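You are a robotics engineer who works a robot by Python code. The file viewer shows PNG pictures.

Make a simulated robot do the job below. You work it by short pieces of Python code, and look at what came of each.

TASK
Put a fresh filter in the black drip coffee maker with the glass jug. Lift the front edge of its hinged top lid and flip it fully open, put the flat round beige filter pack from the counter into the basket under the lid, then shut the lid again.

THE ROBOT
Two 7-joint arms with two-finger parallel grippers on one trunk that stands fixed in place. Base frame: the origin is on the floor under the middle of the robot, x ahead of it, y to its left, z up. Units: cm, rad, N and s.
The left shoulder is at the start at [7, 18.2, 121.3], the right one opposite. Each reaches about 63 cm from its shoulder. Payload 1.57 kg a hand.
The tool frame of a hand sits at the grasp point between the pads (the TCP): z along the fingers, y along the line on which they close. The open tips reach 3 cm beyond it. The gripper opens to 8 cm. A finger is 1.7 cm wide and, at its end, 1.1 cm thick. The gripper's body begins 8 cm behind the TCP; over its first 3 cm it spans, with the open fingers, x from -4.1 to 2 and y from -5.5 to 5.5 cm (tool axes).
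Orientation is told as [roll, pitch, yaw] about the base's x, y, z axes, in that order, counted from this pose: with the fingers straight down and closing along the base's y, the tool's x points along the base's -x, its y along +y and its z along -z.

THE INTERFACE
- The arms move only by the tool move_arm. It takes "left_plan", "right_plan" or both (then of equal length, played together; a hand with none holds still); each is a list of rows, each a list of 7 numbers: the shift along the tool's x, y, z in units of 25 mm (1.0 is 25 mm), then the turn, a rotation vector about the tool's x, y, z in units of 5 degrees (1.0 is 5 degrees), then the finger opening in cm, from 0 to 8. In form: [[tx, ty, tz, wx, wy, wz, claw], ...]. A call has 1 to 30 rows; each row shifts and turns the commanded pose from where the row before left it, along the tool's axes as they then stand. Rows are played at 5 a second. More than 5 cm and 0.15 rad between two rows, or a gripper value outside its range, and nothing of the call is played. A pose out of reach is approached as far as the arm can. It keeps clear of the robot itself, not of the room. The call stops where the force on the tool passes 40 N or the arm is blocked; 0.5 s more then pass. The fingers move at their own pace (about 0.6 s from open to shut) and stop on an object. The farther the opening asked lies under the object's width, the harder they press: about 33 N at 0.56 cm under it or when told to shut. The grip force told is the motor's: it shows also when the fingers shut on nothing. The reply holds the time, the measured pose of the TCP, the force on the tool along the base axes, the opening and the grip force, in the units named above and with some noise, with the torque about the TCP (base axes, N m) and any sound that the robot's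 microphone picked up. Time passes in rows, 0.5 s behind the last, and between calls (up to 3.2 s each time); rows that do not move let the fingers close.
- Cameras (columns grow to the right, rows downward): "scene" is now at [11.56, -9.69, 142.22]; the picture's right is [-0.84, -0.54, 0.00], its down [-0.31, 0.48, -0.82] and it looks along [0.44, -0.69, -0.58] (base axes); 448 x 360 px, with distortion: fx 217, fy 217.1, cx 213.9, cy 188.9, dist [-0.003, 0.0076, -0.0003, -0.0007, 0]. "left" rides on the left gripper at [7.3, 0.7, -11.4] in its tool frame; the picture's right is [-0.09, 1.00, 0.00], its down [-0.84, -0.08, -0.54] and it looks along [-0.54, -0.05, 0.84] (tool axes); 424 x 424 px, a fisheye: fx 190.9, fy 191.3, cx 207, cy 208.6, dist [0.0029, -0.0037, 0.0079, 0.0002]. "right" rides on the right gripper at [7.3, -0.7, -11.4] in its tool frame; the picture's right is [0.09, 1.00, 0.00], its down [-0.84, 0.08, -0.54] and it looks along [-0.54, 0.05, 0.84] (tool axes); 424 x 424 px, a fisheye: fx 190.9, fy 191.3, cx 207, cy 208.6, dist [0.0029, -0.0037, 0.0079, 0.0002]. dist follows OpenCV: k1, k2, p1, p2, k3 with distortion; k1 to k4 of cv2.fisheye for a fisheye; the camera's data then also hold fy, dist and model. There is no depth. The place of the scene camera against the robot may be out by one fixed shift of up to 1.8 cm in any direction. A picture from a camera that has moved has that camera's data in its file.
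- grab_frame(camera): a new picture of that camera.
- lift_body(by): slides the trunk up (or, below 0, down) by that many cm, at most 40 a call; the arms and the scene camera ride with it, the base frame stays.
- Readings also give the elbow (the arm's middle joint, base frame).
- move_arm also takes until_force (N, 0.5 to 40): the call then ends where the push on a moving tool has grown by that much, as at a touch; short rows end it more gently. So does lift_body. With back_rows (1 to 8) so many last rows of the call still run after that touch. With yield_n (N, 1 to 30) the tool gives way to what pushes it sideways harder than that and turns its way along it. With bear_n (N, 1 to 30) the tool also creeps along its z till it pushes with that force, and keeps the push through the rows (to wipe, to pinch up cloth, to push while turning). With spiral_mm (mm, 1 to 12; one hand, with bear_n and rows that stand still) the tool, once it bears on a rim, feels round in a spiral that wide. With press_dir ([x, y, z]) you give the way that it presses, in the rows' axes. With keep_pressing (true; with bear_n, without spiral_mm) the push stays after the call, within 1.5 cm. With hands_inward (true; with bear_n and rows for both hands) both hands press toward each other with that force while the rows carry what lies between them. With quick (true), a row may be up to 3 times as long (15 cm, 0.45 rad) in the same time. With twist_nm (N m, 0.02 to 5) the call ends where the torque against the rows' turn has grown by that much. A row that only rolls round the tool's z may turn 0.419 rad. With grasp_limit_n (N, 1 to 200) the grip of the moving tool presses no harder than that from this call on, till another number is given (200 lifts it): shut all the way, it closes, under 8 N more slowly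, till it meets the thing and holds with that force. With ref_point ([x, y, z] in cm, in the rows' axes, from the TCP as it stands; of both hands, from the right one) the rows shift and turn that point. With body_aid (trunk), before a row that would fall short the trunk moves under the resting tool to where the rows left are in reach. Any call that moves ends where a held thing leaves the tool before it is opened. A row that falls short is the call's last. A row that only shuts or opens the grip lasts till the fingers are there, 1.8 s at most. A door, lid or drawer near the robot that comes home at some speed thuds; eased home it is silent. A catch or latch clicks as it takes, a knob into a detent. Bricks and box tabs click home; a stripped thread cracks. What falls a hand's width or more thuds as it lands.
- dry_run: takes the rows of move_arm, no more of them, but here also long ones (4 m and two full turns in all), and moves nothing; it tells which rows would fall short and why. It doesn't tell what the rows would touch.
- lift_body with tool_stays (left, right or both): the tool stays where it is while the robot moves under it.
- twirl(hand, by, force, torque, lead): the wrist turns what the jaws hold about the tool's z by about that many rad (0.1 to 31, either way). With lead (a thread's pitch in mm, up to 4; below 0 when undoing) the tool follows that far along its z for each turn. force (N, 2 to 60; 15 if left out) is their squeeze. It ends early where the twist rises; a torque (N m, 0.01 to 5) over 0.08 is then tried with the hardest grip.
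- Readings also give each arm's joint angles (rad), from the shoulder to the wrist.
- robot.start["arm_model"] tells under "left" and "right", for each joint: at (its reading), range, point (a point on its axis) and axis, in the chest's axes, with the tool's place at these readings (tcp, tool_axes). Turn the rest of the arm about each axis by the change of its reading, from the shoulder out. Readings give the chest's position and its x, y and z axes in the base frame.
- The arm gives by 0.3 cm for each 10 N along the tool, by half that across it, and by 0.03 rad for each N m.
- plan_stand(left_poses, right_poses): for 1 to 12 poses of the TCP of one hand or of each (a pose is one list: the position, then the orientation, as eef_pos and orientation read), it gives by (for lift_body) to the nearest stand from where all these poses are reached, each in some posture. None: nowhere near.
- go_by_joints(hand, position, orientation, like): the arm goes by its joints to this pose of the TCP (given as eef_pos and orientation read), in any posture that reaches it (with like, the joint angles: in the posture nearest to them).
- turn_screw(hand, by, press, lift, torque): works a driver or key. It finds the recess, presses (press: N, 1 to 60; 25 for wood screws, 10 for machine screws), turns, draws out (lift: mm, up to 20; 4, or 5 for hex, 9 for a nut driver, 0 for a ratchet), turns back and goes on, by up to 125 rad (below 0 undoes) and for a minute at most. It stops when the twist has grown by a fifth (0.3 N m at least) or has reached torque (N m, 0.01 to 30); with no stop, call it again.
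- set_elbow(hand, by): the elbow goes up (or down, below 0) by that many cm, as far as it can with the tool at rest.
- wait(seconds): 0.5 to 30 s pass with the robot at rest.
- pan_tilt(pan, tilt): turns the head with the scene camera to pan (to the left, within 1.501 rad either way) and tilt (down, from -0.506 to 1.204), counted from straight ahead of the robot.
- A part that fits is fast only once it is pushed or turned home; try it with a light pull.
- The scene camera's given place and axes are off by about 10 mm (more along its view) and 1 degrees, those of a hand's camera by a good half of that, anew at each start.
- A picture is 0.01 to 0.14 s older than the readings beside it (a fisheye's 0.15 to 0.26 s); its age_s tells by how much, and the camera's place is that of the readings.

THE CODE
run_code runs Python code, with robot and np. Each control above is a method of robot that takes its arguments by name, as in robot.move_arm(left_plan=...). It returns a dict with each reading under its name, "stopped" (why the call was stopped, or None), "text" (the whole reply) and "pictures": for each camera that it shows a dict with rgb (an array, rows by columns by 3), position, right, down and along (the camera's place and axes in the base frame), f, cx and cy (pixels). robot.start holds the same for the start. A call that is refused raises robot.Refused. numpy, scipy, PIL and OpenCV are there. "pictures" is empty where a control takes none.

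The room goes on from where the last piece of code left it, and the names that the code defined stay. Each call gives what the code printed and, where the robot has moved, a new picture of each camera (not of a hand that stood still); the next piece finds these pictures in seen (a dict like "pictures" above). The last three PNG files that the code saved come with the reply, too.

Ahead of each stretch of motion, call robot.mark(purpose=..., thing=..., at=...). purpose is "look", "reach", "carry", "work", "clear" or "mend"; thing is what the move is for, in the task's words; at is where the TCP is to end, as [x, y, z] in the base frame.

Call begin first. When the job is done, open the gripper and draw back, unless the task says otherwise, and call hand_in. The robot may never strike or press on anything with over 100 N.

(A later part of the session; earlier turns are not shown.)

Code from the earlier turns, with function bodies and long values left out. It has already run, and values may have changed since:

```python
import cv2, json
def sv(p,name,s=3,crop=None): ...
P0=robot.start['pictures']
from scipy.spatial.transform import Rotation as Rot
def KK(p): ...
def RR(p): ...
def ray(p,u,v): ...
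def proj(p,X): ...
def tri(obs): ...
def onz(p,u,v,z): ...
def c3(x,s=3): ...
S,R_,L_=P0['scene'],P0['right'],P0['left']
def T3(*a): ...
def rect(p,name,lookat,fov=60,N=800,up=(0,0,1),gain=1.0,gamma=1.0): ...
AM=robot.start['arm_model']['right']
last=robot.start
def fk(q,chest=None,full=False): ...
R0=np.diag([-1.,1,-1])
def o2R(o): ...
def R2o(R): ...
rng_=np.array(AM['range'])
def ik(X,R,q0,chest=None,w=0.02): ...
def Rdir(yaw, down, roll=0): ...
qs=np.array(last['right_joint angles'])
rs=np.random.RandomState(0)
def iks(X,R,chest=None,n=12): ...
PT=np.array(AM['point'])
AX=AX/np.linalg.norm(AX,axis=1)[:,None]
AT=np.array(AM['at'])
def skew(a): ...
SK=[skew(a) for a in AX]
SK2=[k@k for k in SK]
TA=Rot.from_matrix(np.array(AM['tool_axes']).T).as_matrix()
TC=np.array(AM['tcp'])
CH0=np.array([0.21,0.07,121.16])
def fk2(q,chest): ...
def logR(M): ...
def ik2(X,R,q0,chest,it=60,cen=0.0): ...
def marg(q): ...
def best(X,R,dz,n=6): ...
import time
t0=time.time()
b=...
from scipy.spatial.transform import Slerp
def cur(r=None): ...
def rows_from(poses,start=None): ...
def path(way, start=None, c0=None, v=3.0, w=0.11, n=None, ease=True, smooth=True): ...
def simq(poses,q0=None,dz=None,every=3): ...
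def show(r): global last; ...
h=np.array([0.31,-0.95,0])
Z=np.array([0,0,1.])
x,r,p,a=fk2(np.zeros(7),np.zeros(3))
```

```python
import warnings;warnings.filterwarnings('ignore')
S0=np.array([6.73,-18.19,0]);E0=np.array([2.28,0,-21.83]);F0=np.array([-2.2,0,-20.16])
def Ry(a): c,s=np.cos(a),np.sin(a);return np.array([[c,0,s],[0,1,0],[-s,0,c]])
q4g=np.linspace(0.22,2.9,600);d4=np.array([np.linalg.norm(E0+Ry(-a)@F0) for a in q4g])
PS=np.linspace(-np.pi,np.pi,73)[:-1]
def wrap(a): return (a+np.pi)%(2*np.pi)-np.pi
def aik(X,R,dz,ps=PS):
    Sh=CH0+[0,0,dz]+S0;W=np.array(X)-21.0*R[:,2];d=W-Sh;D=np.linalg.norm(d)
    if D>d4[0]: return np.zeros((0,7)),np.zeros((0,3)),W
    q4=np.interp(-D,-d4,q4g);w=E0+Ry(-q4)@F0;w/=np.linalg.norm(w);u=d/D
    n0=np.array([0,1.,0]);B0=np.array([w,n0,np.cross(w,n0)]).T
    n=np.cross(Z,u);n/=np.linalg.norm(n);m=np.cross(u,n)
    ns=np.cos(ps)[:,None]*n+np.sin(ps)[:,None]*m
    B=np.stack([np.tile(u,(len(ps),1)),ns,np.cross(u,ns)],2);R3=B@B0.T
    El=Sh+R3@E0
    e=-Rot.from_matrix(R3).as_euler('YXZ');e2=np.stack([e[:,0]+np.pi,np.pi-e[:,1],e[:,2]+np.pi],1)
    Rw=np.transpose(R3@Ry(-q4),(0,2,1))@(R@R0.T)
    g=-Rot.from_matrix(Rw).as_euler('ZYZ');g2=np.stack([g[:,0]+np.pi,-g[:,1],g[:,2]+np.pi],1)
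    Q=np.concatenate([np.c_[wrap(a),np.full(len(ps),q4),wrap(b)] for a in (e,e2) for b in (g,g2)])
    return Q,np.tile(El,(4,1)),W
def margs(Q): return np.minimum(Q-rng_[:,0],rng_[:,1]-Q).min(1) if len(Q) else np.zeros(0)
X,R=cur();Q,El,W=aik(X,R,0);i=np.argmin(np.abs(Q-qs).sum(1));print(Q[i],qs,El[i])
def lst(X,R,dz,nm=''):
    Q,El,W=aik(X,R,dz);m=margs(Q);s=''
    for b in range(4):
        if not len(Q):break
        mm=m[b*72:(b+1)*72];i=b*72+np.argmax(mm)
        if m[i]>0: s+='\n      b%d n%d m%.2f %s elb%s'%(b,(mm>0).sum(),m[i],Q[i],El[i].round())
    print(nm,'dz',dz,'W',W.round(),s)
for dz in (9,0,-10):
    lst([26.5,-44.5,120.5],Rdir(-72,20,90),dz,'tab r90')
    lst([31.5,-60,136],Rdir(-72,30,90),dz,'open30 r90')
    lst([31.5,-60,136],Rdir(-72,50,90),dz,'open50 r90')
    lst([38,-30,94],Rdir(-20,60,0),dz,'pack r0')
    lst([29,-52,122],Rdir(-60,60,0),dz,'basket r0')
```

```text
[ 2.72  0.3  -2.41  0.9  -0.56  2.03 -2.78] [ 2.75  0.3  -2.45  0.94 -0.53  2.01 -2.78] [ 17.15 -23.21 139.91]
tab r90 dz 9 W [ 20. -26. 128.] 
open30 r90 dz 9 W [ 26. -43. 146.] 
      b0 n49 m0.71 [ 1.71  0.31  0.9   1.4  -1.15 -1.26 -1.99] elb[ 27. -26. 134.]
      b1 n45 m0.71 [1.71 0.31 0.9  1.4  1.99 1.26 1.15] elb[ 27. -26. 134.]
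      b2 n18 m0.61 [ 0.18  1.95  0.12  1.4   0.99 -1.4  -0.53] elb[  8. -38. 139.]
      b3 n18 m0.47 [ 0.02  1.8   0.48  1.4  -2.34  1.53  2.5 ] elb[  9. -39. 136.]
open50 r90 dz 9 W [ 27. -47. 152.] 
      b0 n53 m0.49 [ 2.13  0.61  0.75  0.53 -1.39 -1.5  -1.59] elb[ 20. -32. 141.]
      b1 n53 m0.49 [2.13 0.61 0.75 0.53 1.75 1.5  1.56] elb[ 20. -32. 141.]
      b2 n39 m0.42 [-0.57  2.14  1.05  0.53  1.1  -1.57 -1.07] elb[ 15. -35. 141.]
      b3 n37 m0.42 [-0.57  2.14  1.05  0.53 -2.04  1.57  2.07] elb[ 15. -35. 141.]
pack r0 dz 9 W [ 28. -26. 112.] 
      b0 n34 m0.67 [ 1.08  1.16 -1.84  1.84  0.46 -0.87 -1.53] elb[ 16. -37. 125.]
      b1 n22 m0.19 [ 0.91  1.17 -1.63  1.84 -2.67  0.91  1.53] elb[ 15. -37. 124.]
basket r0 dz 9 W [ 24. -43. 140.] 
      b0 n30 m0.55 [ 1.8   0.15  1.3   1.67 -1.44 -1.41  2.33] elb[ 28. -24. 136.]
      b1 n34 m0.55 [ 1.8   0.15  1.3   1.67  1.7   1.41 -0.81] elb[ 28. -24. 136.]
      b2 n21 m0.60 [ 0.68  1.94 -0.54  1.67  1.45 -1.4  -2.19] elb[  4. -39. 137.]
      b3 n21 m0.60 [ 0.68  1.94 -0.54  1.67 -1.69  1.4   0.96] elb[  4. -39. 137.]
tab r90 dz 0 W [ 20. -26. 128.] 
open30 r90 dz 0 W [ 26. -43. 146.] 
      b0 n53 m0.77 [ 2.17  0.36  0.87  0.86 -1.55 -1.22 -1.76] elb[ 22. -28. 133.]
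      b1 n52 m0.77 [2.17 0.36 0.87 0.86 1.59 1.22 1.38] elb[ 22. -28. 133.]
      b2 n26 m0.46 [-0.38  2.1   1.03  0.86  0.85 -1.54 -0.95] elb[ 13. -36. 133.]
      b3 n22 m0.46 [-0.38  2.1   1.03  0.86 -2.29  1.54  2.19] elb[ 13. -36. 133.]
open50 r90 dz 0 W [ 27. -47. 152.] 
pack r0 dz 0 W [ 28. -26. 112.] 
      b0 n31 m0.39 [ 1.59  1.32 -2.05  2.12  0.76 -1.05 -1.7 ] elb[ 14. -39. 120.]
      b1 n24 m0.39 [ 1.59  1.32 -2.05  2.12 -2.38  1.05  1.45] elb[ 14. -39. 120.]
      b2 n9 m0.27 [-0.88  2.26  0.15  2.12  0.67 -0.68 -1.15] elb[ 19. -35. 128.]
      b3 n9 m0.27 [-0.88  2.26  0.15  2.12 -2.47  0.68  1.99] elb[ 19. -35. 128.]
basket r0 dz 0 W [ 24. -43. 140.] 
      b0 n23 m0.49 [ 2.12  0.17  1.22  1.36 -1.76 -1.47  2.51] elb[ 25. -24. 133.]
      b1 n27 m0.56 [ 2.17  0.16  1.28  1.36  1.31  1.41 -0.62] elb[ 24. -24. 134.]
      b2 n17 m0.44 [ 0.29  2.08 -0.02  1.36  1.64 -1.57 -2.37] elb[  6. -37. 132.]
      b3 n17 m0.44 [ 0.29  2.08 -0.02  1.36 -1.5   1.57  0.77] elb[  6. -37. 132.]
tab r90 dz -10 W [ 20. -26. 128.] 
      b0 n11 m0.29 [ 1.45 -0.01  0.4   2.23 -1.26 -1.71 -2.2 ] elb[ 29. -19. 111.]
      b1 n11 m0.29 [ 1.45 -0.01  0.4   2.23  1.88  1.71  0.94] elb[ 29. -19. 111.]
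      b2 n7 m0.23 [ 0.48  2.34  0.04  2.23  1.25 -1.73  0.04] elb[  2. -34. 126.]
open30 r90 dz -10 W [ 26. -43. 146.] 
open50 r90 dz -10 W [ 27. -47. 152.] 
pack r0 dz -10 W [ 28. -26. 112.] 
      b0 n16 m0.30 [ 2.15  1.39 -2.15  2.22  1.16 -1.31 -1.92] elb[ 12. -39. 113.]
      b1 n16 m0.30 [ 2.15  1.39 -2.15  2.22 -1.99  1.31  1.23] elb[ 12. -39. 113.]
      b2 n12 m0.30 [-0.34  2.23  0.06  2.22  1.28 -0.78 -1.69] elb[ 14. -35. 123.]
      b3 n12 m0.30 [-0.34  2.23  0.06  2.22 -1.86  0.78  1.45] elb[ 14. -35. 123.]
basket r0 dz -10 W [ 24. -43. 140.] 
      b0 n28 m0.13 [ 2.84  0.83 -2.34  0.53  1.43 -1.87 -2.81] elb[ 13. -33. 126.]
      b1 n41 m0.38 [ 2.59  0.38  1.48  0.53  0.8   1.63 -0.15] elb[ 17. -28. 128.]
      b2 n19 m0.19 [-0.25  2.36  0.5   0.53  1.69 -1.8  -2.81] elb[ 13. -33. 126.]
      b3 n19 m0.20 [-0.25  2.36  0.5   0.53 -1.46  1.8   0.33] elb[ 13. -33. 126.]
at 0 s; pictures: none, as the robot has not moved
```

```python
def dp(poses,dz,verbose=True,mm=0.08,every=3,q0=None):
    prev=None;L=[]
    for k,(X,R,c) in enumerate(poses):
        Q,El,W=aik(X,R,dz);m=margs(Q)
        ok=m>mm
        if len(Q): ok&=(El[:,1]<-14)|(El[:,0]>22)
        if not ok.any(): 
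            if verbose: print('none at',k,X)
            return None
        Q,El,m=Q[ok],El[ok],m[ok];pen=0.02/(m+0.05)
        if prev is None: C=pen+(0 if q0 is None else 0.3*np.linalg.norm(Q-q0,axis=1));bk=None
        else:
            Dm=np.linalg.norm(Q[:,None]-prev[0][None],axis=2);Dm=np.where(Dm>0.7,50+Dm,Dm+Dm**2);tot=Dm+prev[1][None];bk=tot.argmin(1);C=tot.min(1)+pen
        L.append((Q,El,m,bk));prev=(Q,C)
    i=int(C.argmin());cost=C[i];out=[]
    for Q,El,m,bk in L[::-1]:
        out.append((Q[i],El[i],m[i]))
        if bk is not None:i=bk[i]
    out=out[::-1]
    if verbose:
        for k,o in enumerate(out):
            if k%every==0 or k==len(out)-1: print(k,poses[k][0],o[0],o[1].round(),'m%.2f'%o[2])
    return cost,min(o[2] for o in out),out
def job(yaw,p0,p1,roll,yaw2=-72):
    hinge=np.array([27.6,-48,120])+15*h
    st=(np.array([27.6,-48,120])-9*Rdir(yaw,p0)[:,2],Rdir(yaw,p0,roll));way=[]
    for a in (0,25,50,75,105):
        Rr=Rdir(yaw+(yaw2-yaw)*a/105,p0+(p1-p0)*a/105,roll);way.append((hinge+15*(-h*np.cos(np.radians(a))+Z*np.sin(np.radians(a)))-2*Rr[:,2],Rr,3))
    return [(st[0],st[1],3)]+path(way,start=st,v=2,w=.08)
for dz in (9,4,0,-5):
  for yaw in (-72,-82,-92):
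    s=[]
    for p0,p1 in ((0,45),(15,45),(30,45),(40,50)):
        r=dp(job(yaw,p0,p1,-90),dz,False,q0=qs);s.append(None if r is None else (round(float(r[0]),1),round(float(r[1]),2)))
    print(dz,yaw,s)
```

```text
9 -72 [None, None, None, None]
9 -82 [None, None, None, None]
9 -92 [None, None, None, None]
4 -72 [None, None, None, None]
4 -82 [None, None, None, None]
4 -92 [None, None, None, None]
0 -72 [None, None, None, None]
0 -82 [None, None, None, None]
0 -92 [None, None, None, None]
-5 -72 [None, None, None, None]
-5 -82 [None, None, None, None]
-5 -92 [None, None, None, None]
at 0 s; pictures: none, as the robot has not moved
```

```python
def job(yaw,p0,p1,roll,yaw2=-66):
    hinge=np.array([27.6,-48,120])+15*h
    st=(np.array([27.6,-48,120])-6*Rdir(yaw,p0+5)[:,2],Rdir(yaw,p0+5,roll));way=[]
    for a in (0,25,50,75,105):
        Rr=Rdir(yaw+(yaw2-yaw)*a/105,p0+(p1-p0)*a/105,roll);way.append((hinge+15*(-h*np.cos(np.radians(a))+Z*np.sin(np.radians(a)))-1.5*Rr[:,2],Rr,3))
    return [(st[0],st[1],3)]+path(way,start=st,v=1.5,w=.08)
for roll in (-90,0):
 for dz in (9,4,0,-5):
  for yaw in (-72,-82,-92):
    s=[]
    for p0,p1 in ((0,35),(15,35),(30,35),(40,35),(50,35),(40,45)):
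        r=dp(job(yaw,p0,p1,roll),dz,False,q0=qs);s.append(None if r is None else (round(float(r[0]),1),round(float(r[1]),2)))
    print(roll,dz,yaw,s)
```

```text
-90 9 -72 [None, None, None, (5.4, 0.18), (4.8, 0.29), None]
-90 9 -82 [(8.0, 0.08), None, (6.0, 0.13), (5.3, 0.25), (4.8, 0.27), None]
-90 9 -92 [(6.9, 0.22), (6.3, 0.25), (5.6, 0.27), (5.2, 0.26), (4.7, 0.28), None]
-90 4 -72 [None, None, None, None, None, None]
-90 4 -82 [None, None, None, None, None, None]
-90 4 -92 [None, None, None, None, None, None]
-90 0 -72 [None, None, None, None, None, None]
-90 0 -82 [None, None, None, None, None, None]
-90 0 -92 [None, None, None, None, None, None]
-90 -5 -72 [None, None, None, None, None, None]
-90 -5 -82 [None, None, None, None, None, None]
-90 -5 -92 [None, None, None, None, None, None]
0 9 -72 [None, None, None, (5.6, 0.18), (4.9, 0.29), None]
0 9 -82 [(8.2, 0.08), None, (6.2, 0.13), (5.5, 0.25), (4.9, 0.27), None]
0 9 -92 [(7.2, 0.22), (6.5, 0.25), (5.8, 0.27), (5.4, 0.26), (4.9, 0.28), None]
0 4 -72 [None, None, None, None, None, None]
0 4 -82 [None, None, None, None, None, None]
0 4 -92 [None, None, None, None, None, None]
0 0 -72 [None, None, None, None, None, None]
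0 0 -82 [None, None, None, None, None, None]
0 0 -92 [None, None, None, None, None, None]
0 -5 -72 [None, None, None, None, None, None]
0 -5 -82 [None, None, None, None, None, None]
0 -5 -92 [None, None, None, None, None, None]
at 0 s; pictures: none, as the robot has not moved
```

```python
robot.mark(purpose='reach',thing='front edge of the coffee maker lid',at=[33.7,-18.3,138.6])
r=robot.lift_body(by=9);show(r)
P1={k:robot.grab_frame(camera=k)['pictures'][k] for k in ('scene','right','left')}
V1=rect(P1['right'],'r.png',[29,-52,112],45,gamma=0.6)
V0=rect(P0['right'],'r0.png',[29,-52,112],45,gamma=0.6)
sv(P1['scene'],'s.png')
```

```text
the arm was blocked (arm near the robot's body); the commanded pose is now the measured one {'time_s': 1.0, 'right_eef_pos': [33.82, -18.2, 131.23], 'right_orientation': [0.0, 0.001, -0.002], 'right_contact_force': [-0.9, -0.5, -1.4], 'right_torque': [0.0, -0.01, 0.02], 'right_opening': 7.97, 'right_finger_force': 0.2, 'right_joint angles': [2.754, 0.305, -2.449, 0.949, -0.525, 2.004, -2.777], 'right_elbow': [16.93, -23.3, 141.8], 'chest position': [0.43, -0.06, 123.01]}
> stops so far: 1
> stopped: the arm was blocked (arm near the robot's body); the commanded pose is now the measured one
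at 1 s; pictures: scene, right, left, r.png, r0.png, s.png
```

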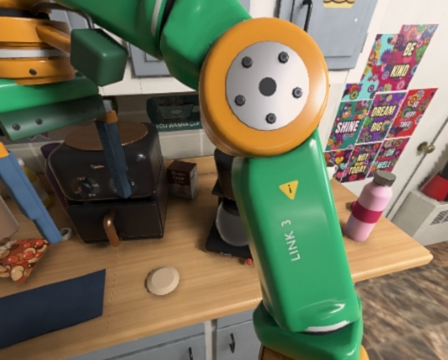

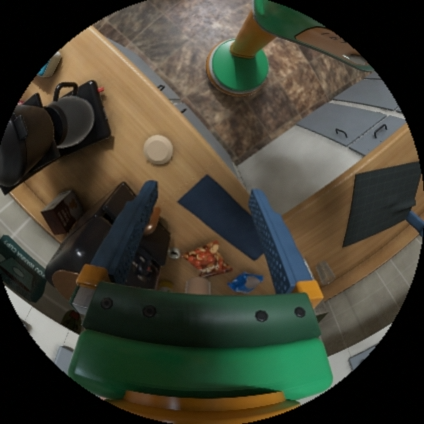

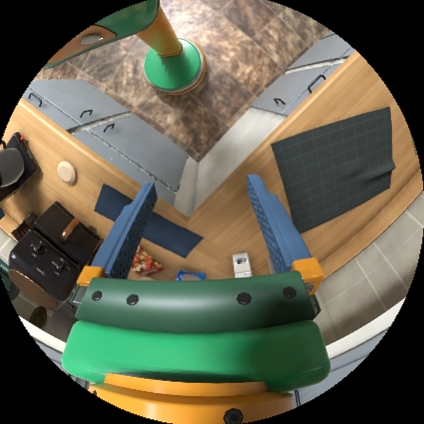

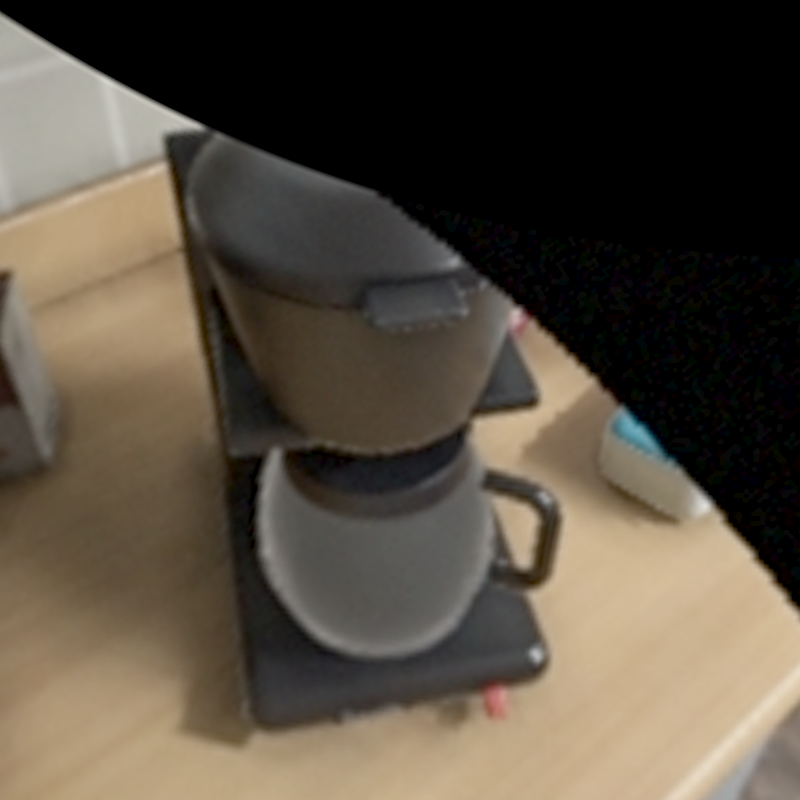

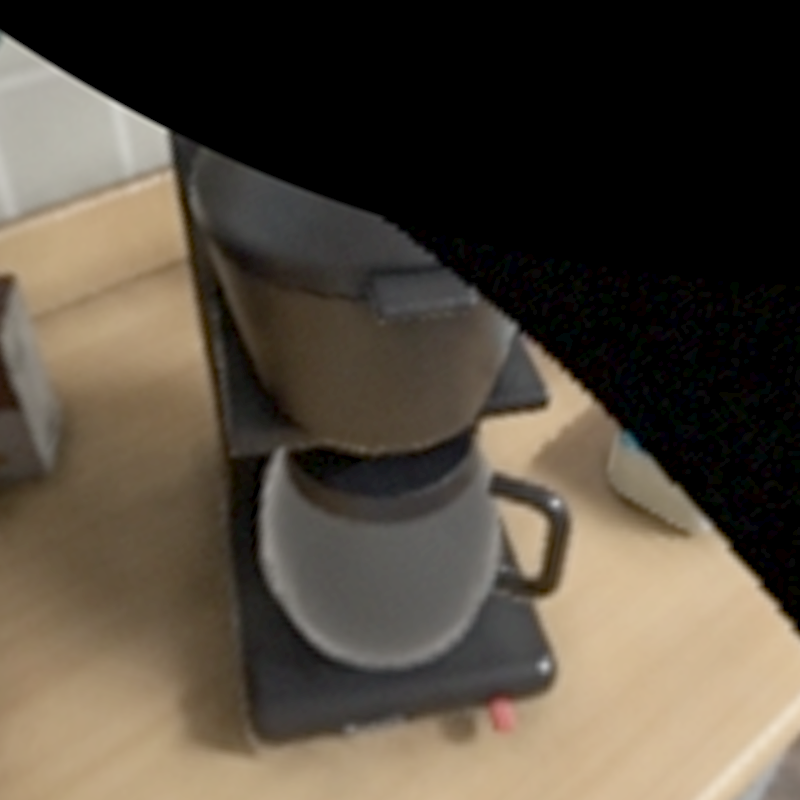

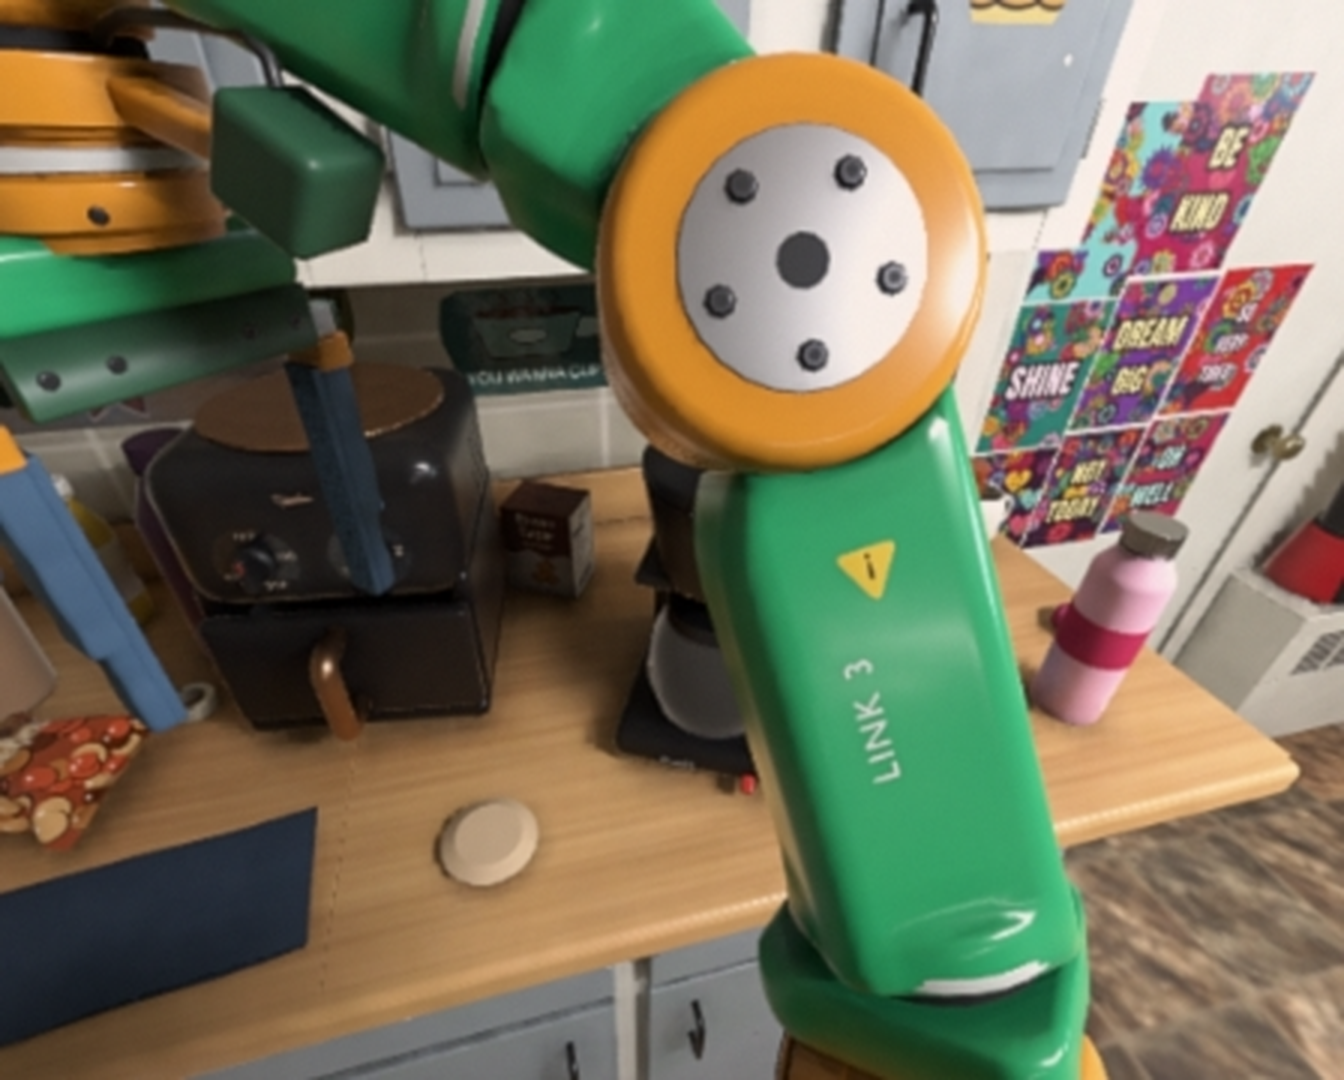

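```python
print(r['text'])
print('tabL',tri([(V0,378,318),(V1,372,328)]))
print('tabR',tri([(V0,478,306),(V1,470,314)]))
print('base fr hl',tri([(V0,544,664),(V1,535,653)]))
print('shelf R',tri([(V0,548,405),(V1,537,404)]))
print('shelf L',tri([(V0,232,456),(V1,228,456),(S,c3(636),c3(566)),(P1['scene'],c3(636),c3(582))]))
for z in (108,110,112,114): print(z,'shelf',onz(V1,228,456,z),onz(V1,537,404,z))
for z in (117,119,121,123): print(z,'tab',onz(V1,372,328,z),onz(V1,470,314,z),onz(V1,366,290,z),'colTL',onz(V1,165,133,z),'lidL',onz(V1,190,205,z))
print('cab',tri([(S,c3(402),c3(205)),(P1['scene'],c3(404),c3(229))]))
for u,v in [(420,262),(590,255)]:
    print([onz(S,c3(u),c3(v),z) for z in (130,132,134,136)])
```

```text
time_s: 1.0
left_eef_pos: [33.79, 18.22, 131.1]
left_orientation: [-0.002, 0.0, 0.001]
left_contact_force: [0.2, -0.4, -0.5]
left_torque: [0.02, 0.05, -0.01]
left_opening: 7.99
left_finger_force: 0.1
left_joint angles: [2.751, 0.314, -2.429, 0.96, 2.602, -2.004, 0.377]
left_elbow: [16.77, 23.37, 141.88]
right_eef_pos: [33.82, -18.2, 131.23]
right_orientation: [0.0, 0.001, -0.002]
right_contact_force: [-0.9, -0.5, -1.4]
right_torque: [0.0, -0.01, 0.02]
right_opening: 7.97
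right_finger_force: 0.2
right_joint angles: [2.754, 0.305, -2.449, 0.949, -0.525, 2.004, -2.777]
right_elbow: [16.93, -23.3, 141.8]
trunk travel left (down, up): [-86.5, 7.5]
chest position: [0.43, -0.06, 123.01]
chest axes: [[1.0, 0.0, -0.0027], [0.0, 1.0, 0.0001], [0.0027, -0.0001, 1.0]]
head pan, tilt: [-0.997, 0.613]
stops so far: 1
stopped: the arm was blocked (arm near the robot's body); the commanded pose is now the measured one
tabL (array([ 29.34, -45.58, 121.34]), [0.14, 0.14])
tabR (array([ 25.91, -47.33, 120.81]), [0.13, 0.13])
base fr hl (array([ 21.58, -46.39, 100.27]), [0.16, 0.16])
shelf R (array([ 22.64, -50.31, 113.69]), [0.18, 0.18])
shelf L (array([ 36.56, -48.21, 110.67]), [0.72, 0.6, 0.63, 0.65])
108 shelf [ 37.51 -51.53 108.  ] [ 22.1  -56.52 108.  ]
110 shelf [ 36.87 -49.66 110.  ] [ 22.35 -54.35 110.  ]
112 shelf [ 36.23 -47.78 112.  ] [ 22.6  -52.18 112.  ]
114 shelf [ 35.6 -45.9 114. ] [ 22.86 -50.02 114.  ]
117 tab [ 30.09 -50.98 117.  ] [ 25.96 -52.27 117.  ] [ 30.62 -53.66 117.  ] colTL [ 43.29 -67.4  117.  ] lidL [ 40.12 -60.08 117.  ]
119 tab [ 29.81 -48.49 119.  ] [ 26.   -49.68 119.  ] [ 30.3  -50.96 119.  ] colTL [ 41.97 -63.63 119.  ] lidL [ 39.06 -56.87 119.  ]
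121 tab [ 29.53 -46.   121.  ] [ 26.04 -47.08 121.  ] [ 29.98 -48.25 121.  ] colTL [ 40.66 -59.85 121.  ] lidL [ 37.99 -53.67 121.  ]
123 tab [ 29.24 -43.5  123.  ] [ 26.08 -44.49 123.  ] [ 29.65 -45.55 123.  ] colTL [ 39.35 -56.08 123.  ] lidL [ 36.93 -50.47 123.  ]
cab (array([ 58.95, -48.17, 136.04]), [0.11, 0.11])
[array([ 67.2 , -55.92, 130.  ]), array([ 58.09, -48.35, 132.  ]), array([ 48.98, -40.79, 134.  ]), array([ 39.88, -33.22, 136.  ])]
[array([ 55.68, -68.11, 130.  ]), array([ 48.46, -58.55, 132.  ]), array([ 41.24, -48.99, 134.  ]), array([ 34.02, -39.43, 136.  ])]
at 1 s; pictures: none, as the robot has not moved
```

```python
def whole(roll,proll,pp=60,pyaw=-30):
    ps=job(-78,45,35,roll)
    st=(ps[-1][0],ps[-1][1])
    way=[([28,-48,134],Rdir(-66,45,roll),8),([35,-33,122],Rdir(-45,65,proll),8),([38,-30,100],Rdir(pyaw,pp,proll),8),([38,-30,94],Rdir(pyaw,pp,proll),8),([35,-34,122],Rdir(-45,65,proll),8),([28.5,-48,129],Rdir(-60,60,proll),8),([29.5,-52,121],Rdir(-60,60,proll),8)]
    return ps+path(way,start=st,v=2,w=.08)
for roll,proll in ((-90,0),(0,0),(90,0),(90,180),(-90,180),(180,180)):
    r_=dp(whole(roll,proll),9,False,q0=qs);print(roll,proll,None if r_ is None else (r_[0],r_[1],r_[2][0][:2]))
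r_=dp(whole(-90,0),9,True,every=4,q0=qs)
```

```text
-90 0 (np.float64(123.19185925243079), np.float64(0.0950016237088307), (array([ 0.43,  2.06, -0.2 ,  2.16, -1.73,  1.69,  0.18]), array([  4.8 , -37.57, 140.11])))
0 0 (np.float64(121.33317977429607), np.float64(0.11801486175360631), (array([ 0.4 ,  2.14, -0.22,  2.16,  1.45, -1.61, -1.38]), array([  4.57, -36.82, 141.41])))
90 0 (np.float64(122.87366719062896), np.float64(0.11464723776948316), (array([ 0.43,  2.06, -0.2 ,  2.16,  1.41, -1.69,  0.18]), array([  4.8 , -37.57, 140.11])))
90 180 (np.float64(122.9682210579744), np.float64(0.12412886678979862), (array([ 0.43,  2.06, -0.2 ,  2.16,  1.41, -1.69,  0.18]), array([  4.8 , -37.57, 140.11])))
-90 180 (np.float64(123.08692908584221), np.float64(0.09784378695726437), (array([ 0.43,  2.06, -0.2 ,  2.16, -1.73,  1.69,  0.18]), array([  4.8 , -37.57, 140.11])))
180 180 (np.float64(121.50711946806123), np.float64(0.09689854908233331), (array([ 0.43,  2.06, -0.2 ,  2.16, -1.73,  1.69, -1.39]), array([  4.8 , -37.57, 140.11])))
0 [ 26.8  -44.23 124.6 ] [ 0.43  2.06 -0.2   2.16 -1.73  1.69  0.18] [  5. -38. 140.] m0.32
4 [ 27.37 -46.93 121.06] [ 0.5   1.97 -0.45  2.19 -2.    1.62  0.24] [  5. -39. 138.] m0.32
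8 [ 27.69 -48.04 126.48] [ 0.5   2.08 -0.3   2.09 -1.88  1.6   0.05] [  4. -37. 140.] m0.40
12 [ 28.56 -50.88 131.4 ] [ 0.44  2.16 -0.21  1.86 -1.82  1.52 -0.19] [  4. -37. 142.] m0.41
16 [ 29.96 -55.32 134.83] [ 0.31  2.18 -0.13  1.55 -1.79  1.38 -0.45] [  5. -36. 142.] m0.39
20 [ 31.59 -60.51 135.4 ] [ 0.13  2.13 -0.06  1.22 -1.77  1.2  -0.68] [  8. -37. 142.] m0.44
24 [ 32.95 -64.82 135.35] [-0.19  2.09  0.16  0.83 -1.68  1.05 -0.94] [ 11. -37. 141.] m0.48
28 [ 30.38 -58.04 135.14] [ 0.3   2.17 -0.19  1.4  -1.72  1.24 -0.64] [  5. -36. 142.] m0.39
32 [ 28.26 -50.53 134.41] [ 0.49  2.26 -0.2   1.76 -1.64  1.44 -0.43] [  3. -35. 143.] m0.30
36 [ 28.26 -45.23 133.29] [ 0.42  2.24 -0.02  1.88 -1.55  1.61 -0.11] [  3. -35. 143.] m0.33
40 [ 29.75 -40.74 131.21] [ 0.25  2.24  0.14  1.92 -1.43  1.64  0.35] [  6. -35. 144.] m0.32
44 [ 31.92 -36.98 128.22] [ 0.05  2.19  0.32  1.95 -1.4   1.63  0.79] [  8. -36. 143.] m0.38
48 [ 34.05 -34.16 124.49] [-0.11  2.13  0.4   1.99 -1.41  1.52  1.2 ] [ 10. -36. 142.] m0.43
52 [ 35.55 -32.36 119.87] [-0.25  2.06  0.41  2.1  -1.55  1.38  1.48] [ 12. -37. 140.] m0.42
56 [ 36.95 -30.95 112.3 ] [ 0.75  1.18 -0.58  2.18 -2.18  1.83  1.35] [ 15. -38. 125.] m0.18
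60 [ 37.89 -30.09 103.46] [ 0.46  1.12 -0.66  2.11 -2.49  1.51  1.33] [ 13. -37. 121.] m0.37
64 [ 38.   -30.    94.56] [ 0.27  0.97 -0.74  1.85 -2.76  1.23  1.31] [ 12. -35. 118.] m0.10
68 [ 37.8  -30.24  97.13] [ 0.33  1.02 -0.73  1.94 -2.67  1.34  1.35] [ 13. -36. 119.] m0.19
72 [ 37.09 -31.13 106.38] [ 0.55  1.18 -0.64  2.14 -2.35  1.63  1.38] [ 14. -38. 123.] m0.37
76 [ 35.99 -32.59 116.68] [-0.3   2.08  0.3   2.13 -1.64  1.24  1.53] [ 12. -37. 140.] m0.38
80 [ 34.5  -34.78 123.11] [-0.03  2.18  0.21  2.   -1.39  1.36  1.36] [ 10. -36. 143.] m0.39
84 [ 30.65 -41.81 127.33] [ 0.34  2.15 -0.05  1.87 -1.4   1.5   1.15] [  5. -36. 142.] m0.42
88 [ 28.5  -48.48 128.89] [ 0.43  2.19 -0.24  1.66 -1.41  1.45  0.96] [  4. -36. 142.] m0.37
92 [ 29.32 -51.78 121.93] [ 0.51  2.04 -0.5   1.67 -1.59  1.28  0.98] [  4. -38. 139.] m0.52
93 [ 29.5 -52.  121. ] [ 0.51  2.02 -0.53  1.67 -1.61  1.26  0.99] [  5. -38. 138.] m0.55
at 1 s; pictures: none, as the robot has not moved
```

```python
PS=np.linspace(-np.pi,np.pi,145)[:-1]
def dp(poses,dz,verbose=True,mm=0.05,every=3,q0=None,filt=None):
    prev=None;L=[]
    for k,(X,R,c) in enumerate(poses):
        Q,El,W=aik(X,R,dz,PS);m=margs(Q);ok=m>mm
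        if len(Q) and filt: ok&=filt(Q,El)
        if not ok.any(): 
            print('none at',k,X);return None
        Q,El,m=Q[ok],El[ok],m[ok];pen=0.02/(m+0.05)
        if prev is None: C=pen+(0 if q0 is None else 0.3*np.linalg.norm(Q-q0,axis=1));bk=None
        else:
            Dm=np.linalg.norm(Q[:,None]-prev[0][None],axis=2);Dm=np.where(Dm>0.7,50+Dm,Dm+Dm**2);tot=Dm+prev[1][None];bk=tot.argmin(1);C=tot.min(1)+pen
        L.append((Q,El,m,bk));prev=(Q,C)
    i=int(C.argmin());cost=C[i];out=[]
    for Q,El,m,bk in L[::-1]:
        out.append((Q[i],El[i],m[i]))
        if bk is not None:i=bk[i]
    out=out[::-1]
    if verbose:
        for k,o in enumerate(out):
            if k%every==0 or k==len(out)-1: print(k,poses[k][0],o[0],o[1].round(),'m%.2f'%o[2])
    return cost,min(o[2] for o in out),out
fd=lambda Q,El:(Q[:,1]<1.3)&(Q[:,2]>-0.5)
def whole(roll,proll,pp=60,pyaw=-30):
    ps=job(-80,42,35,roll)
    st=(ps[-1][0],ps[-1][1])
    way=[([29,-50,130],Rdir(-66,45,roll),8),([36,-38,120],Rdir(-50,50,proll),8),([38,-30,100],Rdir(pyaw,pp,proll),8),([38,-30,94],Rdir(pyaw,pp,proll),8),([36,-38,120],Rdir(-50,52,proll),8),([29.5,-48,126],Rdir(-60,55,proll),8),([29.5,-52,121],Rdir(-60,58,proll),8)]
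    return ps+path(way,start=st,v=2,w=.08)
r_=dp(whole(-90,0),9,True,every=4,q0=qs,filt=fd);print(r_ and r_[:2])
```

```text
0 [ 26.89 -43.97 124.39] [ 1.24 -0.13  0.74  2.2   1.78  1.72 -1.98] [ 28. -17. 125.] m0.27
4 [ 27.4  -46.87 121.01] [ 1.09 -0.14  0.87  2.22  2.    1.56 -1.91] [ 27. -17. 121.] m0.26
8 [ 27.71 -48.   126.44] [ 1.29 -0.04  0.8   2.12  1.92  1.61 -2.03] [ 28. -19. 126.] m0.36
12 [ 28.58 -50.85 131.37] [ 1.53  0.06  0.81  1.89  1.88  1.56 -2.09] [ 29. -21. 131.] m0.45
16 [ 29.96 -55.29 134.81] [ 1.74  0.18  0.88  1.58  1.86  1.43 -2.08] [ 28. -24. 135.] m0.58
20 [ 31.6  -60.5  135.39] [ 1.84  0.37  0.94  1.24  1.91  1.3  -2.02] [ 26. -28. 137.] m0.71
24 [ 32.95 -64.82 135.35] [ 1.93  0.59  0.92  0.83  1.96  1.18 -1.89] [ 23. -32. 137.] m0.80
28 [ 30.76 -58.23 133.27] [ 1.78  0.3   0.97  1.44  1.95  1.39 -2.15] [ 27. -26. 136.] m0.62
32 [ 29.09 -51.31 130.68] [ 1.65  0.09  0.91  1.83  1.88  1.58 -2.26] [ 28. -22. 133.] m0.43
36 [ 29.42 -47.26 128.38] [ 1.57 -0.04  0.9   1.99  1.83  1.65 -2.04] [ 29. -19. 132.] m0.36
40 [ 31.04 -44.34 126.48] [ 1.47 -0.12  0.86  2.05  1.85  1.72 -1.66] [ 29. -17. 130.] m0.28
44 [ 33.19 -41.96 124.51] [ 1.36 -0.19  0.82  2.08  1.92  1.77 -1.24] [ 29. -16. 127.] m0.22
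48 [ 35.18 -39.63 122.01] [ 1.19 -0.22  0.75  2.13  2.05  1.83 -0.8 ] [ 28. -15. 124.] m0.17
52 [ 36.39 -36.75 118.23] [ 1.02 -0.32  0.74  2.21  2.17  1.82 -0.54] [ 26. -13. 120.] m0.08
56 [ 37.35 -32.94 111.18] [ 0.52  1.17 -0.45  2.23  0.73 -1.78 -1.79] [ 13. -38. 123.] m0.23
60 [ 37.95 -30.24 102.72] [ 0.29  1.02 -0.49  2.11  0.52 -1.55 -1.89] [ 12. -36. 119.] m0.40
64 [ 38.   -30.    94.18] [ 0.12  0.83 -0.49  1.84  0.31 -1.27 -2.01] [ 11. -33. 115.] m0.67
68 [ 37.85 -30.75  97.63] [ 0.15  0.87 -0.46  1.97  0.31 -1.43 -1.91] [ 11. -34. 116.] m0.55
72 [ 37.36 -32.99 106.89] [ 0.36  1.11 -0.45  2.18  0.58 -1.69 -1.77] [ 13. -37. 121.] m0.32
76 [ 36.55 -36.14 116.53] [ 0.71  1.28 -0.43  2.2   0.88 -1.89 -1.77] [ 13. -39. 126.] m0.11
80 [ 34.52 -40.23 122.26] [ 1.28 -0.21  0.82  2.1   1.99  1.82 -0.64] [ 28. -15. 125.] m0.19
84 [ 29.77 -46.74 125.84] [ 1.58  0.01  0.96  1.92  1.83  1.74 -0.8 ] [ 29. -20. 132.] m0.27
88 [ 29.5  -51.59 121.81] [ 1.6   0.16  1.16  1.73  1.9   1.58 -0.78] [ 28. -24. 132.] m0.43
89 [ 29.5 -52.  121. ] [ 1.58  0.18  1.19  1.72  1.92  1.56 -0.78] [ 28. -24. 131.] m0.44
(np.float64(126.77992426469636), np.float64(0.07433591382860932))
at 1 s; pictures: none, as the robot has not moved
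```

```python
fd=lambda Q,El:(Q[:,1]<1.35)&(Q[:,5]<0)
r_=dp(whole(-90,180),9,True,every=4,q0=qs,filt=fd);print(r_ and r_[:2])
r_=dp(whole(0,0),9,True,every=4,q0=qs,filt=lambda Q,El:(Q[:,1]<1.45)&(Q[:,5]<0)&(Q[:,2]<0));print(r_ and r_[:2])
```

```text
0 [ 26.89 -43.97 124.39] [ 1.24 -0.13  0.74  2.2  -1.36 -1.72  1.16] [ 28. -17. 125.] m0.27
4 [ 27.4  -46.87 121.01] [ 1.09 -0.14  0.87  2.22 -1.15 -1.56  1.23] [ 27. -17. 121.] m0.26
8 [ 27.71 -48.   126.44] [ 1.29 -0.04  0.8   2.12 -1.22 -1.61  1.11] [ 28. -19. 126.] m0.36
12 [ 28.58 -50.85 131.37] [ 1.53  0.06  0.81  1.89 -1.27 -1.56  1.05] [ 29. -21. 131.] m0.45
16 [ 29.96 -55.29 134.81] [ 1.74  0.18  0.88  1.58 -1.28 -1.43  1.06] [ 28. -24. 135.] m0.58
20 [ 31.6  -60.5  135.39] [ 1.84  0.37  0.94  1.24 -1.23 -1.3   1.12] [ 26. -28. 137.] m0.71
24 [ 32.95 -64.82 135.35] [ 1.93  0.59  0.92  0.83 -1.19 -1.18  1.25] [ 23. -32. 137.] m0.80
28 [ 30.85 -58.12 133.17] [ 1.77  0.29  0.97  1.45 -1.19 -1.39  0.99] [ 27. -26. 135.] m0.62
32 [ 29.1  -51.16 130.61] [ 1.68  0.06  0.94  1.84 -1.29 -1.55  0.87] [ 28. -21. 134.] m0.46
36 [ 29.25 -47.65 128.58] [ 1.56 -0.04  0.9   2.03 -1.26 -1.64  0.61] [ 29. -19. 131.] m0.36
40 [ 30.26 -45.22 127.06] [ 1.45 -0.1   0.86  2.14 -1.21 -1.71  0.32] [ 29. -18. 129.] m0.30
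44 [ 31.75 -43.37 125.73] [ 1.36 -0.14  0.82  2.17 -1.15 -1.77  0.08] [ 29. -17. 127.] m0.24
48 [ 33.42 -41.73 124.27] [ 1.29 -0.19  0.8   2.18 -1.11 -1.78 -0.15] [ 28. -16. 126.] m0.21
52 [ 34.97 -39.96 122.35] [ 1.18 -0.22  0.76  2.18 -1.05 -1.83 -0.35] [ 28. -15. 123.] m0.18
56 [ 36.11 -37.69 119.6 ] [ 1.04 -0.26  0.7   2.19 -0.98 -1.86 -0.52] [ 26. -14. 121.] m0.14
60 [ 37.08 -34.09 113.55] [ 0.74 -0.3   0.63  2.24 -0.76 -1.88 -0.39] [ 23. -13. 116.] m0.10
64 [ 37.84 -30.75 105.02] [ 0.33 -0.21  0.46  2.16 -0.4  -1.76 -0.09] [ 16. -14. 110.] m0.19
68 [ 38.  -30.   96.1] [ 0.12 -0.14  0.43  1.91 -0.21 -1.43  0.03] [ 11. -16. 109.] m0.26
72 [ 37.92 -30.39  95.93] [ 0.1  -0.15  0.41  1.91 -0.26 -1.39  0.11] [ 11. -16. 109.] m0.25
76 [ 37.52 -32.29 104.24] [ 0.31 -0.21  0.49  2.14 -0.42 -1.68 -0.02] [ 15. -15. 110.] m0.19
80 [ 36.79 -35.27 114.31] [ 0.78 -0.27  0.64  2.22 -0.79 -1.88 -0.37] [ 23. -14. 116.] m0.12
84 [ 35.54 -38.87 121.01] [ 1.17 -0.24  0.76  2.13 -1.08 -1.85 -0.57] [ 27. -15. 123.] m0.16
88 [ 30.64 -45.12 125.3 ] [ 1.53 -0.05  0.94  1.98 -1.29 -1.76 -0.79] [ 29. -19. 131.] m0.25
92 [ 29.5  -50.7  123.47] [ 1.63  0.13  1.12  1.76 -1.29 -1.6  -0.79] [ 28. -23. 132.] m0.41
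94 [ 29.5 -52.  121. ] [ 1.58  0.18  1.19  1.72 -1.23 -1.56 -0.78] [ 28. -24. 131.] m0.44
(np.float64(20.018158567567923), np.float64(0.10201026481094605))
none at 0 [ 26.89 -43.97 124.39]
None
at 1 s; pictures: none, as the robot has not moved
```

```python
def whole(roll,proll,pp=60,pyaw=-60):
    ps=job(-80,42,35,roll)
    st=(ps[-1][0],ps[-1][1])
    way=[([29,-50,130],Rdir(-66,40,roll),8),([38,-38,120],Rdir(-65,40,proll),8),([38.5,-28.5,100],Rdir(pyaw,pp-5,proll),8),([38.5,-28.5,94],Rdir(pyaw,pp,proll),8),([38,-36,118],Rdir(-65,50,proll),8),([29.5,-48,126],Rdir(-62,55,proll),8),([29.5,-52,121],Rdir(-60,58,proll),8)]
    return ps+path(way,start=st,v=2,w=.08)
fd=lambda Q,El:(Q[:,1]<1.35)&(Q[:,5]>0)
r_=dp(whole(-90,0,55),9,True,every=4,q0=qs,filt=fd);print(r_ and r_[:2])
# joint-linear look at the way from here to a stand-off
dz=last['chest position'][2]-121.16
Xs_=np.array([29,-39,129.]);Rs_=Rdir(-80,35,-90)
Q,El,W=aik(Xs_,Rs_,dz,PS);m=margs(Q);print('W',W)
for sgn in (1,-1):
    ok=(Q[:,1]<1.3)&(sgn*Q[:,5]>0);i=np.argmax(np.where(ok,m,-9));print(Q[i],m[i],El[i])
    for s in np.linspace(0,1,6):
        x,r,p,a=fk2(qs+(Q[i]-qs)*s,np.array(last['chest position']));print('   ',x.round(),'z',r[:,2],'elb',p[3].round(),'wr',p[5].round())
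```

```text
0 [ 26.89 -43.97 124.39] [ 1.24 -0.13  0.74  2.2   1.78  1.72 -1.98] [ 28. -17. 125.] m0.27
4 [ 27.4  -46.87 121.01] [ 1.09 -0.14  0.87  2.22  2.    1.56 -1.91] [ 27. -17. 121.] m0.26
8 [ 27.71 -48.   126.44] [ 1.29 -0.04  0.8   2.12  1.92  1.61 -2.03] [ 28. -19. 126.] m0.36
12 [ 28.58 -50.85 131.37] [ 1.53  0.06  0.81  1.89  1.88  1.56 -2.09] [ 29. -21. 131.] m0.45
16 [ 29.96 -55.29 134.81] [ 1.74  0.18  0.88  1.58  1.86  1.43 -2.08] [ 28. -24. 135.] m0.58
20 [ 31.6  -60.5  135.39] [ 1.82  0.39  0.92  1.24  1.95  1.32 -2.01] [ 26. -28. 136.] m0.68
24 [ 32.95 -64.82 135.35] [ 1.91  0.6   0.89  0.83  1.99  1.2  -1.89] [ 22. -32. 137.] m0.80
28 [ 30.77 -58.16 133.22] [ 1.73  0.29  0.96  1.5   2.01  1.39 -2.17] [ 27. -26. 135.] m0.62
32 [ 29.09 -51.22 130.64] [ 1.58  0.06  0.9   1.93  1.96  1.56 -2.29] [ 29. -21. 132.] m0.45
36 [ 29.52 -47.46 128.47] [ 1.43 -0.05  0.84  2.11  1.96  1.64 -2.02] [ 29. -19. 129.] m0.35
40 [ 31.46 -44.86 126.77] [ 1.27 -0.12  0.74  2.15  1.99  1.7  -1.55] [ 28. -17. 125.] m0.29
44 [ 34.07 -42.82 125.15] [ 1.11 -0.14  0.62  2.13  2.04  1.74 -1.03] [ 27. -16. 122.] m0.26
48 [ 36.51 -40.85 123.21] [ 0.98 -0.15  0.52  2.08  2.09  1.76 -0.52] [ 26. -16. 120.] m0.25
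52 [ 37.92 -38.47 120.54] [ 0.82 -0.16  0.39  2.08  2.14  1.78 -0.01] [ 24. -16. 117.] m0.23
56 [ 38.23 -34.77 115.66] [ 0.61 -0.19  0.27  2.11  2.2   1.81  0.23] [ 21. -15. 114.] m0.20
60 [ 38.43 -30.45 107.83] [ 0.33 -0.15  0.08  2.05  2.33  1.77  0.59] [ 16. -15. 110.] m0.24
64 [ 38.5 -28.5  99.6] [ 0.16 -0.14  0.06  1.86  2.43  1.55  0.82] [ 13. -15. 109.] m0.26
68 [ 38.5  -28.6   94.46] [ 0.15 -0.13  0.12  1.66  2.51  1.42  0.9 ] [ 13. -16. 109.] m0.28
72 [ 38.42 -30.17 101.23] [ 0.24 -0.13  0.14  1.89  2.47  1.65  0.73] [ 14. -16. 110.] m0.27
76 [ 38.24 -33.05 111.32] [ 0.57 -0.22  0.31  2.04  2.26  1.83  0.31] [ 20. -14. 113.] m0.17
80 [ 37.86 -36.5  118.68] [ 0.92 -0.23  0.48  2.01  2.07  1.86 -0.  ] [ 25. -14. 119.] m0.15
84 [ 33.18 -42.05 123.66] [ 1.3  -0.15  0.78  2.02  1.9   1.8  -0.48] [ 28. -16. 126.] m0.20
88 [ 29.5  -48.16 125.99] [ 1.6   0.06  0.97  1.85  1.83  1.71 -0.73] [ 29. -21. 132.] m0.29
92 [ 29.5 -52.  121. ] [ 1.55  0.19  1.16  1.72  1.94  1.59 -0.77] [ 28. -24. 131.] m0.41
(np.float64(19.565812339158335), np.float64(0.14228962771494658))
W [ 26.01 -22.06 141.05]
[ 1.45 -0.22  0.35  2.    1.5   1.8  -1.88] 0.1855466356752245 [ 28.53 -14.21 122.52]
    [ 34. -18. 131.] z [ 0.01  0.   -1.  ] elb [ 17. -23. 142.] wr [ 33. -18. 152.]
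    [ 23.  -2. 130.] z [-0.5   0.18 -0.85] elb [ 21. -20. 140.] wr [ 33.  -6. 147.]
    [  9.  -3. 137.] z [-0.9  -0.12 -0.42] elb [ 24. -18. 137.] wr [ 28.  -0. 146.]
    [  7. -16. 145.] z [-0.75 -0.66 -0.1 ] elb [ 27. -17. 133.] wr [ 23.  -2. 147.]
    [ 18. -31. 143.] z [-0.24 -0.95 -0.2 ] elb [ 28. -15. 128.] wr [ 23. -11. 147.]
    [ 29. -39. 129.] z [ 0.14 -0.81 -0.57] elb [ 29. -14. 123.] wr [ 26. -22. 141.]
[ 1.45 -0.22  0.35  2.   -1.64 -1.8   1.26] 0.1855466356752245 [ 28.53 -14.21 122.52]
    [ 34. -18. 131.] z [ 0.01  0.   -1.  ] elb [ 17. -23. 142.] wr [ 33. -18. 152.]
    [ 41.   3. 130.] z [ 0.37  0.44 -0.82] elb [ 21. -20. 140.] wr [ 33.  -6. 147.]
    [ 30.  21. 143.] z [ 0.11  0.99 -0.11] elb [ 24. -18. 137.] wr [ 28.  -0. 146.]
    [ 17.   8. 165.] z [-0.25  0.49  0.83] elb [ 27. -17. 133.] wr [ 23.  -3. 147.]
    [ 23. -26. 162.] z [ 0.   -0.72  0.7 ] elb [ 28. -15. 128.] wr [ 23. -11. 147.]
    [ 29. -39. 129.] z [ 0.14 -0.81 -0.57] elb [ 29. -14. 123.] wr [ 26. -22. 141.]
at 1 s; pictures: none, as the robot has not moved
```

```python
Xs_=np.array([29,-39,131.]);Rs_=Rdir(-80,30,-90)
Q,El,W=aik(Xs_,Rs_,dz,PS);m=margs(Q);ok=(Q[:,1]<1.3)&(Q[:,5]>0);i=np.argmax(np.where(ok,m,-9));print(Q[i],m[i],El[i],W)
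robot.mark(purpose='reach',thing='front edge of the coffee maker lid',at=Xs_.tolist())
try:
    r=robot.go_by_joints(hand='right',position=Xs_.tolist(),orientation=R2o(Rs_).tolist(),like=Q[i].tolist());show(r)
except robot.Refused as e: print('refused',e)
```

```text
[ 1.45 -0.2   0.29  1.99  1.52  1.78 -1.88] 0.20631065556743705 [ 28.59 -14.52 122.51] [ 25.84 -21.09 141.5 ]
refused it found no way there; nothing moved
at 1 s; pictures: scene
```

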